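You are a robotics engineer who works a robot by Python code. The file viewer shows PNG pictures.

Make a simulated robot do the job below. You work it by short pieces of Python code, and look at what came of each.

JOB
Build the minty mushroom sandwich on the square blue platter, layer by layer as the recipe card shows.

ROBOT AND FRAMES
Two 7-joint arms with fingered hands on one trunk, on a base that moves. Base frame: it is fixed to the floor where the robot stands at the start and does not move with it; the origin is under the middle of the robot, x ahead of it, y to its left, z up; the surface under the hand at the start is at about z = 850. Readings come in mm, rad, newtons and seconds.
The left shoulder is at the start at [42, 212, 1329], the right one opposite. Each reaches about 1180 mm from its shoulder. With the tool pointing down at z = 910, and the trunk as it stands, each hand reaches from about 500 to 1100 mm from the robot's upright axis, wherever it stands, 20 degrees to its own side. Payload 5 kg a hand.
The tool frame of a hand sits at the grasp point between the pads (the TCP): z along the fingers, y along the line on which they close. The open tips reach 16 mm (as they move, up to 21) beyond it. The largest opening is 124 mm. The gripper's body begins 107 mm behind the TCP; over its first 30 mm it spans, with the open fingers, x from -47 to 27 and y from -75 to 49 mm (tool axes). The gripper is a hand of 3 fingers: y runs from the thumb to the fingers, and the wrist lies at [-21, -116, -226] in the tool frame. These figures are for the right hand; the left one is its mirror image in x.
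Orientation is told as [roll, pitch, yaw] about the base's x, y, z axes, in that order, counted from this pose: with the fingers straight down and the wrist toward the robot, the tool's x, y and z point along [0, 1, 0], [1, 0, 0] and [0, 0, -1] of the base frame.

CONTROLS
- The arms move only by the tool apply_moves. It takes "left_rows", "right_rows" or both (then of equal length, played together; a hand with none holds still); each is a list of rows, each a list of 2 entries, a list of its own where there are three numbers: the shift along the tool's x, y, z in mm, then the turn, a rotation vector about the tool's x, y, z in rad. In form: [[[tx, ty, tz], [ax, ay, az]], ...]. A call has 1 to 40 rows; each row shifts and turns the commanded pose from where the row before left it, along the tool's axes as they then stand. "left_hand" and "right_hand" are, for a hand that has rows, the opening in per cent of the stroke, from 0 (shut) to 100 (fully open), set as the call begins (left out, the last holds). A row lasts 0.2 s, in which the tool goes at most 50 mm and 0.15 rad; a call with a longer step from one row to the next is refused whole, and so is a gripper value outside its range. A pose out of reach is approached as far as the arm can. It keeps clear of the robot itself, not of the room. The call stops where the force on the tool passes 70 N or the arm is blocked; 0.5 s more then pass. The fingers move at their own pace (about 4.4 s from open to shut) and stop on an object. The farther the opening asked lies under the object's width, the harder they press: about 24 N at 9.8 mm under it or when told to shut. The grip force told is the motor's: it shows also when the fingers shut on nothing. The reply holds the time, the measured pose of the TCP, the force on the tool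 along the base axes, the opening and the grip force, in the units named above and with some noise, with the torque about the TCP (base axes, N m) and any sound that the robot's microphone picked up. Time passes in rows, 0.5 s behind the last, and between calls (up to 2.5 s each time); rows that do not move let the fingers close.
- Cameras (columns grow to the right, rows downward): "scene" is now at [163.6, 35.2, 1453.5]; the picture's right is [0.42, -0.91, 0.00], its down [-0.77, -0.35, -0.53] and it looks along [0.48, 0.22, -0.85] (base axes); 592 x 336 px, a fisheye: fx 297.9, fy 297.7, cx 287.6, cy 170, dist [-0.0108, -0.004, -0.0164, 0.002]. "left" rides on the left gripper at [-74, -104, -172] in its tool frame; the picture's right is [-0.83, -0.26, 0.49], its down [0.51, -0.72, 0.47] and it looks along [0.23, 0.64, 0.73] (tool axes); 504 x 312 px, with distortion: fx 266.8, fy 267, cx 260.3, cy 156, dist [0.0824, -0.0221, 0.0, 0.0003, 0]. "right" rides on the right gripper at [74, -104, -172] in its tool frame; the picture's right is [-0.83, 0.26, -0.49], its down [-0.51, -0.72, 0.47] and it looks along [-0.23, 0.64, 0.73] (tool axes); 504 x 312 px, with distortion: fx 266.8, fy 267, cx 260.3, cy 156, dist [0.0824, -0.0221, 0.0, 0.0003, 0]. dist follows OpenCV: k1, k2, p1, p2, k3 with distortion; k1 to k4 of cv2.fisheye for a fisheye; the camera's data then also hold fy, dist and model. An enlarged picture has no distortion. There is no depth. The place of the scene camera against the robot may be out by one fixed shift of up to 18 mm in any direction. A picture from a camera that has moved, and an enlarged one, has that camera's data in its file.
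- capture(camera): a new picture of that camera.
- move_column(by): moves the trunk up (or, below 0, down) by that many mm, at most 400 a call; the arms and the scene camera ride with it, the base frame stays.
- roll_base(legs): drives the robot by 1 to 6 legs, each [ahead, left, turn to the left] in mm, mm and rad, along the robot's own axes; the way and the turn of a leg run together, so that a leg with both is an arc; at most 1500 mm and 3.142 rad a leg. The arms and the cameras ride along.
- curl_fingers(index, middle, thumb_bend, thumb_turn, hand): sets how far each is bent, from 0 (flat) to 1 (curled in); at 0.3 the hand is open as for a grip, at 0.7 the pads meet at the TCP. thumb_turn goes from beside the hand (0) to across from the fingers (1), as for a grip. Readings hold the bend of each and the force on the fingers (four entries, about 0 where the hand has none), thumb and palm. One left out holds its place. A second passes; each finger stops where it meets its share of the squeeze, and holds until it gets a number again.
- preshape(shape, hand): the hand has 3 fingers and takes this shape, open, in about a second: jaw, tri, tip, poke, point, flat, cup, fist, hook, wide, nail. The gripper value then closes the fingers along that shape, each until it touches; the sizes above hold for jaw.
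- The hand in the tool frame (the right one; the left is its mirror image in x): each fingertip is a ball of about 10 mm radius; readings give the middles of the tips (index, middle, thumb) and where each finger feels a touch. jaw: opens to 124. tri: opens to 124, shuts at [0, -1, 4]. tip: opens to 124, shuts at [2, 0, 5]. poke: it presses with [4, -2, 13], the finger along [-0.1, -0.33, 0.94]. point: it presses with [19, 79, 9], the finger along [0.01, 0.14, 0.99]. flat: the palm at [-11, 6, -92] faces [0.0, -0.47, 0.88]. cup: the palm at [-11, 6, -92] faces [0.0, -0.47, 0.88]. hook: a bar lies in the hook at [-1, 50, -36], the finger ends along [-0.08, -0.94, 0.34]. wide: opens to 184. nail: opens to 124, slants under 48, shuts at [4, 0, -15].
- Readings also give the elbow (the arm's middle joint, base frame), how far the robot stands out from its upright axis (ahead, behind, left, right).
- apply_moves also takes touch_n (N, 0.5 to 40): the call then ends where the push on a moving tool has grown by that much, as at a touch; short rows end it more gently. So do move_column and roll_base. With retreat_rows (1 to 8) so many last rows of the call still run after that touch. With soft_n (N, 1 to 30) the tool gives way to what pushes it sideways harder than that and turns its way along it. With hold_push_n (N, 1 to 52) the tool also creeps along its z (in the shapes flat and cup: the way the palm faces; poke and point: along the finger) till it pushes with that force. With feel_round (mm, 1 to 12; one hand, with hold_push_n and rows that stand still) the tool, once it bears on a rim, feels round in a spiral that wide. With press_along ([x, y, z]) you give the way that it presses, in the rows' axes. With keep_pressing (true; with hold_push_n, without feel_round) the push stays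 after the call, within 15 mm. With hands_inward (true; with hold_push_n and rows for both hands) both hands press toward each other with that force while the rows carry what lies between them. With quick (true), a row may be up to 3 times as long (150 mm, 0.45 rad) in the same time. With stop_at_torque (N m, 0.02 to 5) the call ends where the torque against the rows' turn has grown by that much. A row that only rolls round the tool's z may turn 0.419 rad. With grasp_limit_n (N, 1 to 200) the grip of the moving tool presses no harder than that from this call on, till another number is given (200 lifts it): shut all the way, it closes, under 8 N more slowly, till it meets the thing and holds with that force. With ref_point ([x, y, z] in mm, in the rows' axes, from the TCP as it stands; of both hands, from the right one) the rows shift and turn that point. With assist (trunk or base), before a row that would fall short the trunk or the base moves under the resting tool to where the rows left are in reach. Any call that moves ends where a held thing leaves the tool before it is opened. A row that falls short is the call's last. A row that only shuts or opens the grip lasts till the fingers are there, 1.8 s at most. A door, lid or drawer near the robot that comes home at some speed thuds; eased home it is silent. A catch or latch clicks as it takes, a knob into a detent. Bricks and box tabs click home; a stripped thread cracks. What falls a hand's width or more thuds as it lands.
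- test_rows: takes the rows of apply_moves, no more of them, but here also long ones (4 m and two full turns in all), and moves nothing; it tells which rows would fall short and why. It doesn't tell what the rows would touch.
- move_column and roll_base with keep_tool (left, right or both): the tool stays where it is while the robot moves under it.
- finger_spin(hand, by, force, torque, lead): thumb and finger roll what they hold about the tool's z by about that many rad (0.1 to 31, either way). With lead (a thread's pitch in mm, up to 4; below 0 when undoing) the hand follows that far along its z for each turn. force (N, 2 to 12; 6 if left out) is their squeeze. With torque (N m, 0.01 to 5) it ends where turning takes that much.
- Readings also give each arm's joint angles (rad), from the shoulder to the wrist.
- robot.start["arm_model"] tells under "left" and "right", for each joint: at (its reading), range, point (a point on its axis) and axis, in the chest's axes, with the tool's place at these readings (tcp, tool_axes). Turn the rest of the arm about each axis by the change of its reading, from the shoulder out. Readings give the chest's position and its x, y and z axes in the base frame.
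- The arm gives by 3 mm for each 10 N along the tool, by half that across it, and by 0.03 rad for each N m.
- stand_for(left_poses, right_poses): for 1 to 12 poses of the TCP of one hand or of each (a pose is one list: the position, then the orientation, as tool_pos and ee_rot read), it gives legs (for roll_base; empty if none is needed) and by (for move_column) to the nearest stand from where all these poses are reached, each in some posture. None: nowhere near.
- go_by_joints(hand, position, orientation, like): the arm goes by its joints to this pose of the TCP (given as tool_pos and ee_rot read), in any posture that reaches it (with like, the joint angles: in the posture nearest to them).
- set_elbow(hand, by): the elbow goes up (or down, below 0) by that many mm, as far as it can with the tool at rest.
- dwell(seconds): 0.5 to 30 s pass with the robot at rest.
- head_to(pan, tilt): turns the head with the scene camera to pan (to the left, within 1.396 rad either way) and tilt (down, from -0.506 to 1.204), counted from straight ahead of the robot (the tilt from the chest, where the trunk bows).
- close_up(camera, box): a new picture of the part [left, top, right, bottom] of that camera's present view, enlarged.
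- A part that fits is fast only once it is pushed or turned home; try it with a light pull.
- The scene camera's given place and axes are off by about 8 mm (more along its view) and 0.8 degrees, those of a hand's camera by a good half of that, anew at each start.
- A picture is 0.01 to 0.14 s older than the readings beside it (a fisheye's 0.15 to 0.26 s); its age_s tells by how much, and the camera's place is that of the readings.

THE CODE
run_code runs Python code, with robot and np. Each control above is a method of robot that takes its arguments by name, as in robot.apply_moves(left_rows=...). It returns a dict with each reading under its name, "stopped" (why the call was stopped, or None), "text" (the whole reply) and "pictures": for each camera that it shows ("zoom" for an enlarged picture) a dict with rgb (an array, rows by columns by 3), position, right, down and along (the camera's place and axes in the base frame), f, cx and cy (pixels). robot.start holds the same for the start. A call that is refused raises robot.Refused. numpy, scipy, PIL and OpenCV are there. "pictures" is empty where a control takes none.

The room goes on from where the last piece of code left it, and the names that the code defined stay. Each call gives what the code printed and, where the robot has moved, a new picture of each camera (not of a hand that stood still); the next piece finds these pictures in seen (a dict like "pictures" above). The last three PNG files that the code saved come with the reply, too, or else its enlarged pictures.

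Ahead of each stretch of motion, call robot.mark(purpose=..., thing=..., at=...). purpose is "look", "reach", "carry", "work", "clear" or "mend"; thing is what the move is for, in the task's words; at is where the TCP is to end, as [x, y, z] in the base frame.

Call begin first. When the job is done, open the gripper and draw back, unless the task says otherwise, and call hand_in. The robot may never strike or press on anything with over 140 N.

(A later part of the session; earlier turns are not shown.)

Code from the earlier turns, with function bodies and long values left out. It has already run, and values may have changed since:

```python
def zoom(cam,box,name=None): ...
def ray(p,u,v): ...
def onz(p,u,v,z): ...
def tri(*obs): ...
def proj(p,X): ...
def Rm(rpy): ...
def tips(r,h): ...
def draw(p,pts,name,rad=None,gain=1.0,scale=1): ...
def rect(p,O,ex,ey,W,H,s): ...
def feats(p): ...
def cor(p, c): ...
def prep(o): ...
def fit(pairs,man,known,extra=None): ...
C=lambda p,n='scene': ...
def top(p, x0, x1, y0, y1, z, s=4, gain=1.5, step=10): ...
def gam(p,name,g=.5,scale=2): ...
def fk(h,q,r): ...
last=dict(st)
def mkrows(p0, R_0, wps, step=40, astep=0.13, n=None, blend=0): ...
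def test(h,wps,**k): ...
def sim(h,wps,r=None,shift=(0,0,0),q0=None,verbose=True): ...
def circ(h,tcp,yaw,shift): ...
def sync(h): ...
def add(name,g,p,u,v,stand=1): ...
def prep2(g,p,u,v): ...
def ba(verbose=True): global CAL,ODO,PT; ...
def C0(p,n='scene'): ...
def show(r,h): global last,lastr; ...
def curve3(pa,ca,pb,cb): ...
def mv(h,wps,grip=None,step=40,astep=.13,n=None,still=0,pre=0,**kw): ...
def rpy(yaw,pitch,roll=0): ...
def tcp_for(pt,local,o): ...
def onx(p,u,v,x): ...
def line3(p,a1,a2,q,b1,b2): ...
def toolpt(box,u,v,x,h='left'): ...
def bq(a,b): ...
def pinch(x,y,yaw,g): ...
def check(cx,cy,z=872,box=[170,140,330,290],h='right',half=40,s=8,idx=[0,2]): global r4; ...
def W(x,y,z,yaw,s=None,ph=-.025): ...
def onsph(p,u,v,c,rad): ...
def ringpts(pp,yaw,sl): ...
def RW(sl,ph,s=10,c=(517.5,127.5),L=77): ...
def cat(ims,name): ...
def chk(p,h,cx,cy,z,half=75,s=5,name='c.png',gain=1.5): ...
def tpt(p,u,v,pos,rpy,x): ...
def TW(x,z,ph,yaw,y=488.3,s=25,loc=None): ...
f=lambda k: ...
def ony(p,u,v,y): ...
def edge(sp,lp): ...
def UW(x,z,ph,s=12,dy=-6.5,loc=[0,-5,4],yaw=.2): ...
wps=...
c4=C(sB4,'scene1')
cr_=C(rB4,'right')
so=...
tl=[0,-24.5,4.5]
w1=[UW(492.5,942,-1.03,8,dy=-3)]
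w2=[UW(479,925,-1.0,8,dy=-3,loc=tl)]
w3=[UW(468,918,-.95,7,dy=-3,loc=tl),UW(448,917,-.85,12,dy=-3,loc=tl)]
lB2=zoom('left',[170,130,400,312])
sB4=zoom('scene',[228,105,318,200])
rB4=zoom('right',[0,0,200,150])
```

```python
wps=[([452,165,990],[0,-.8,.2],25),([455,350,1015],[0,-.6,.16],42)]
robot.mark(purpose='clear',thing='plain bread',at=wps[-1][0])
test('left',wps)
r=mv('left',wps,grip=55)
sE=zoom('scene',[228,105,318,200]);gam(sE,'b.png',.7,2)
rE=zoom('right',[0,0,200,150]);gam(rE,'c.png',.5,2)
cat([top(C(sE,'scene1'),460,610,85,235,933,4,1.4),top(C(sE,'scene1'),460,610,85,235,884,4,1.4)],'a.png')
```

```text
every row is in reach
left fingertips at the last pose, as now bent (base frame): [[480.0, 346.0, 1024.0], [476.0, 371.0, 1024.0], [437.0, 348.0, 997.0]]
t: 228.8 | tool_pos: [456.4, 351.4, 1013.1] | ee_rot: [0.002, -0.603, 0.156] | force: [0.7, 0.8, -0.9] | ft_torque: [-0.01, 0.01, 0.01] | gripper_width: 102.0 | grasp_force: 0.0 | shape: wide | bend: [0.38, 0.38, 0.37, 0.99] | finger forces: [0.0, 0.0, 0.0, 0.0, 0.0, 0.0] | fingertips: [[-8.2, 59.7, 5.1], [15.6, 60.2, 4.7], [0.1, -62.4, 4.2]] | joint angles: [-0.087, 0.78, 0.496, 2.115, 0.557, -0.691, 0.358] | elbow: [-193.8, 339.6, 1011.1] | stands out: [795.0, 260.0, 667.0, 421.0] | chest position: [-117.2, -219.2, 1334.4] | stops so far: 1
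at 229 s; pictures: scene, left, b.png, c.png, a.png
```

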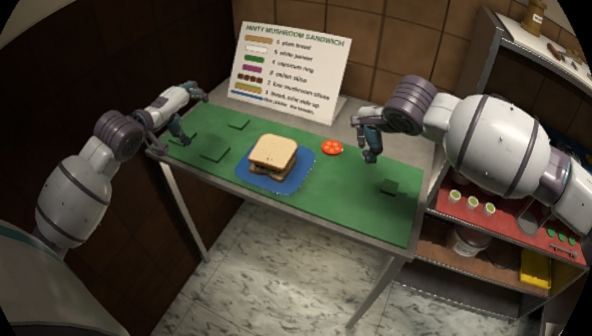

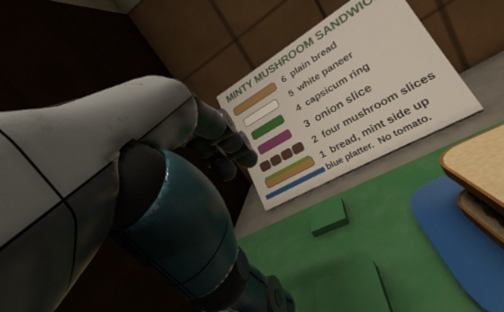

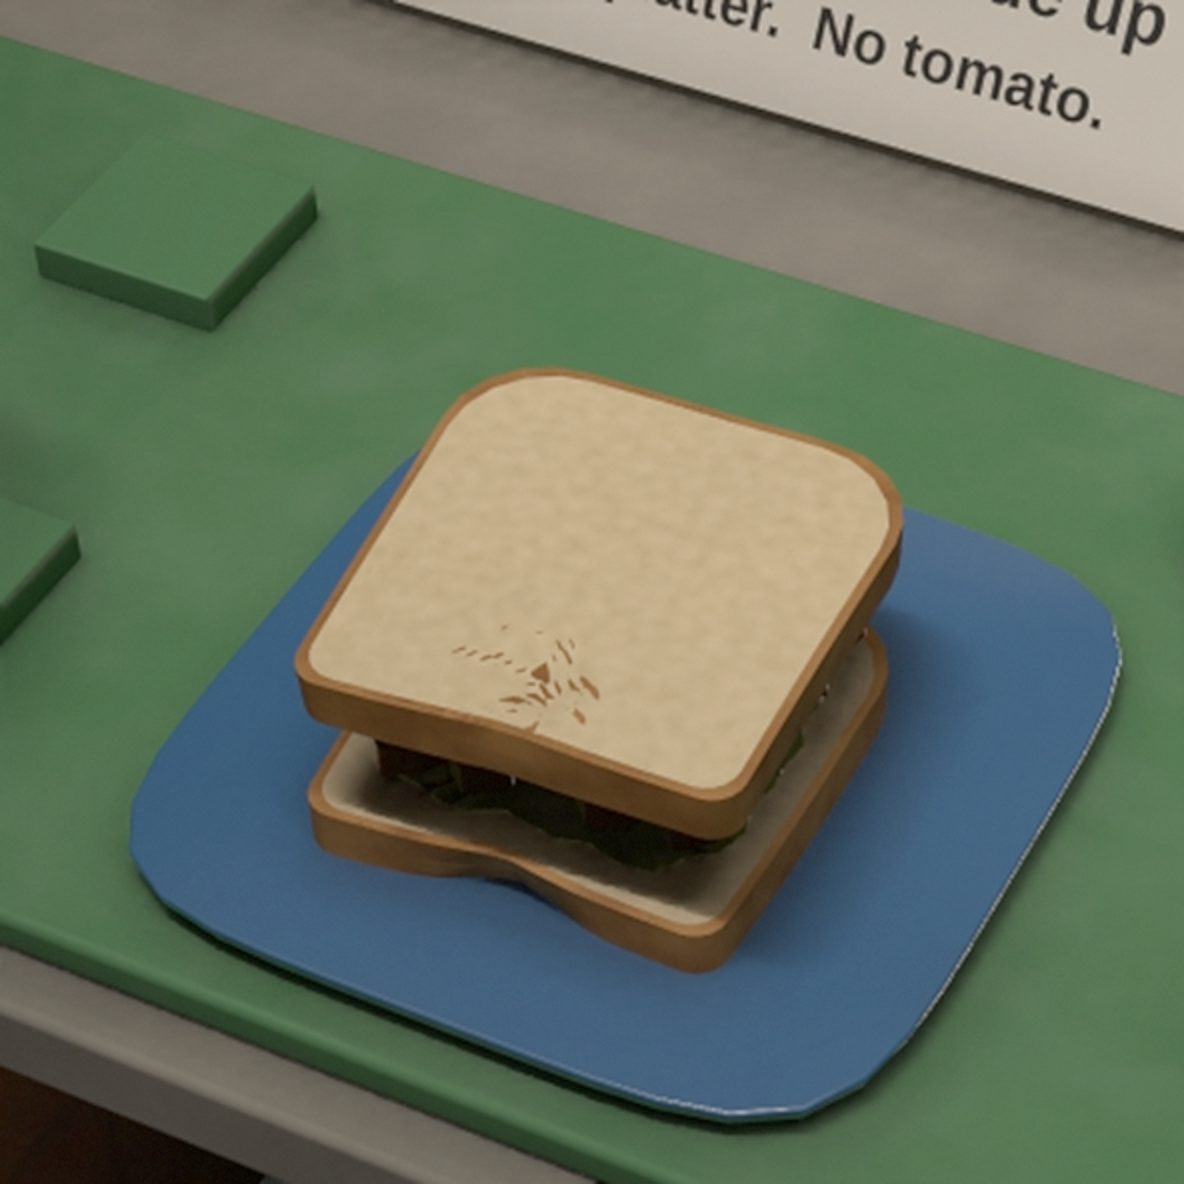

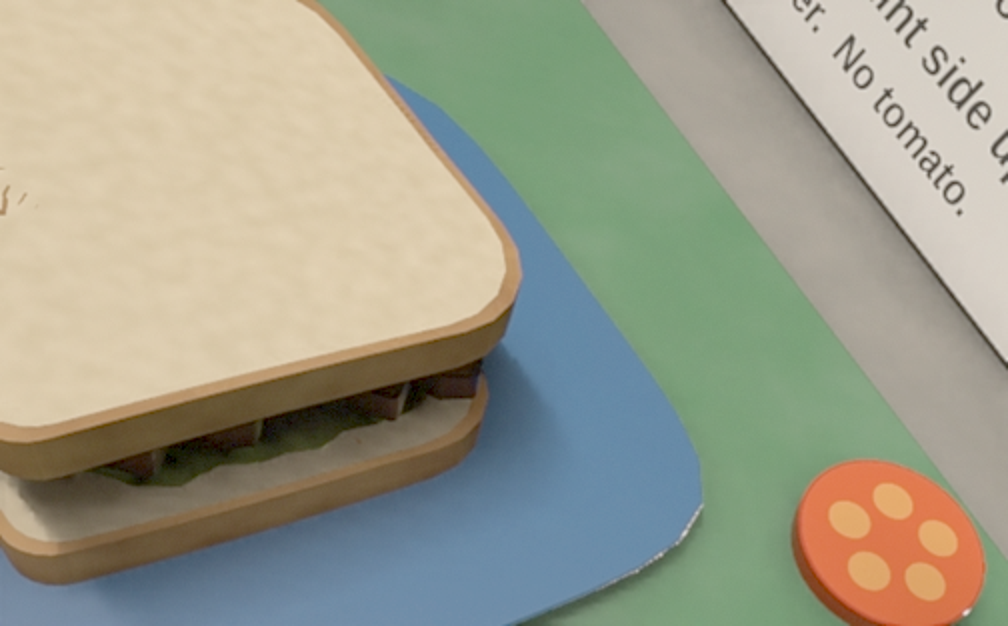

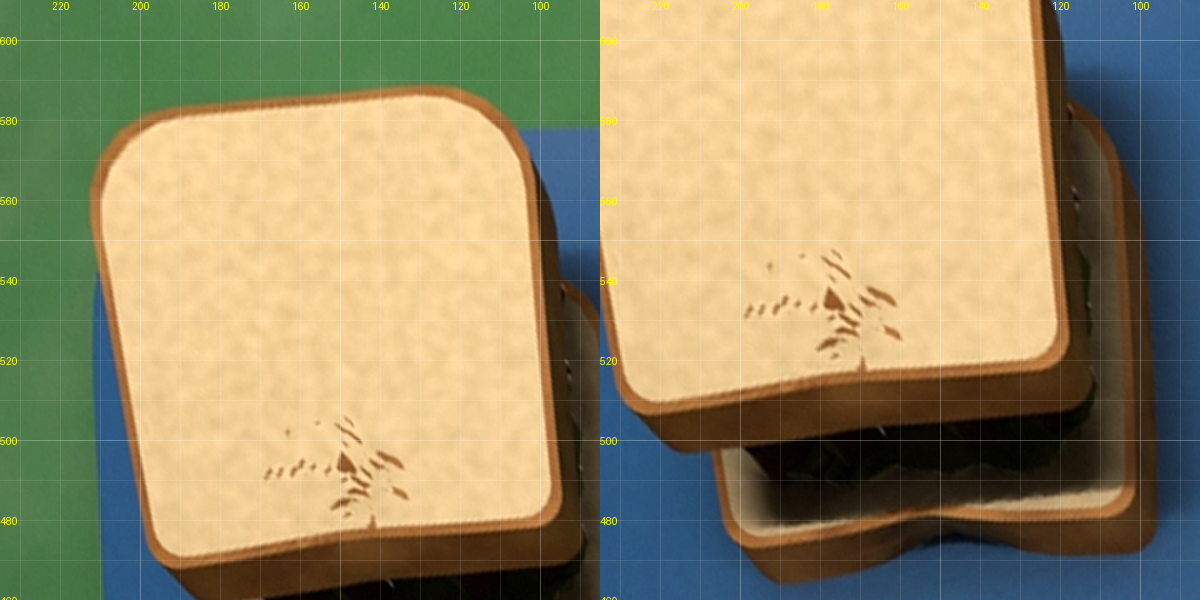

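Request:
hand_in()

```text
Handed in.
```

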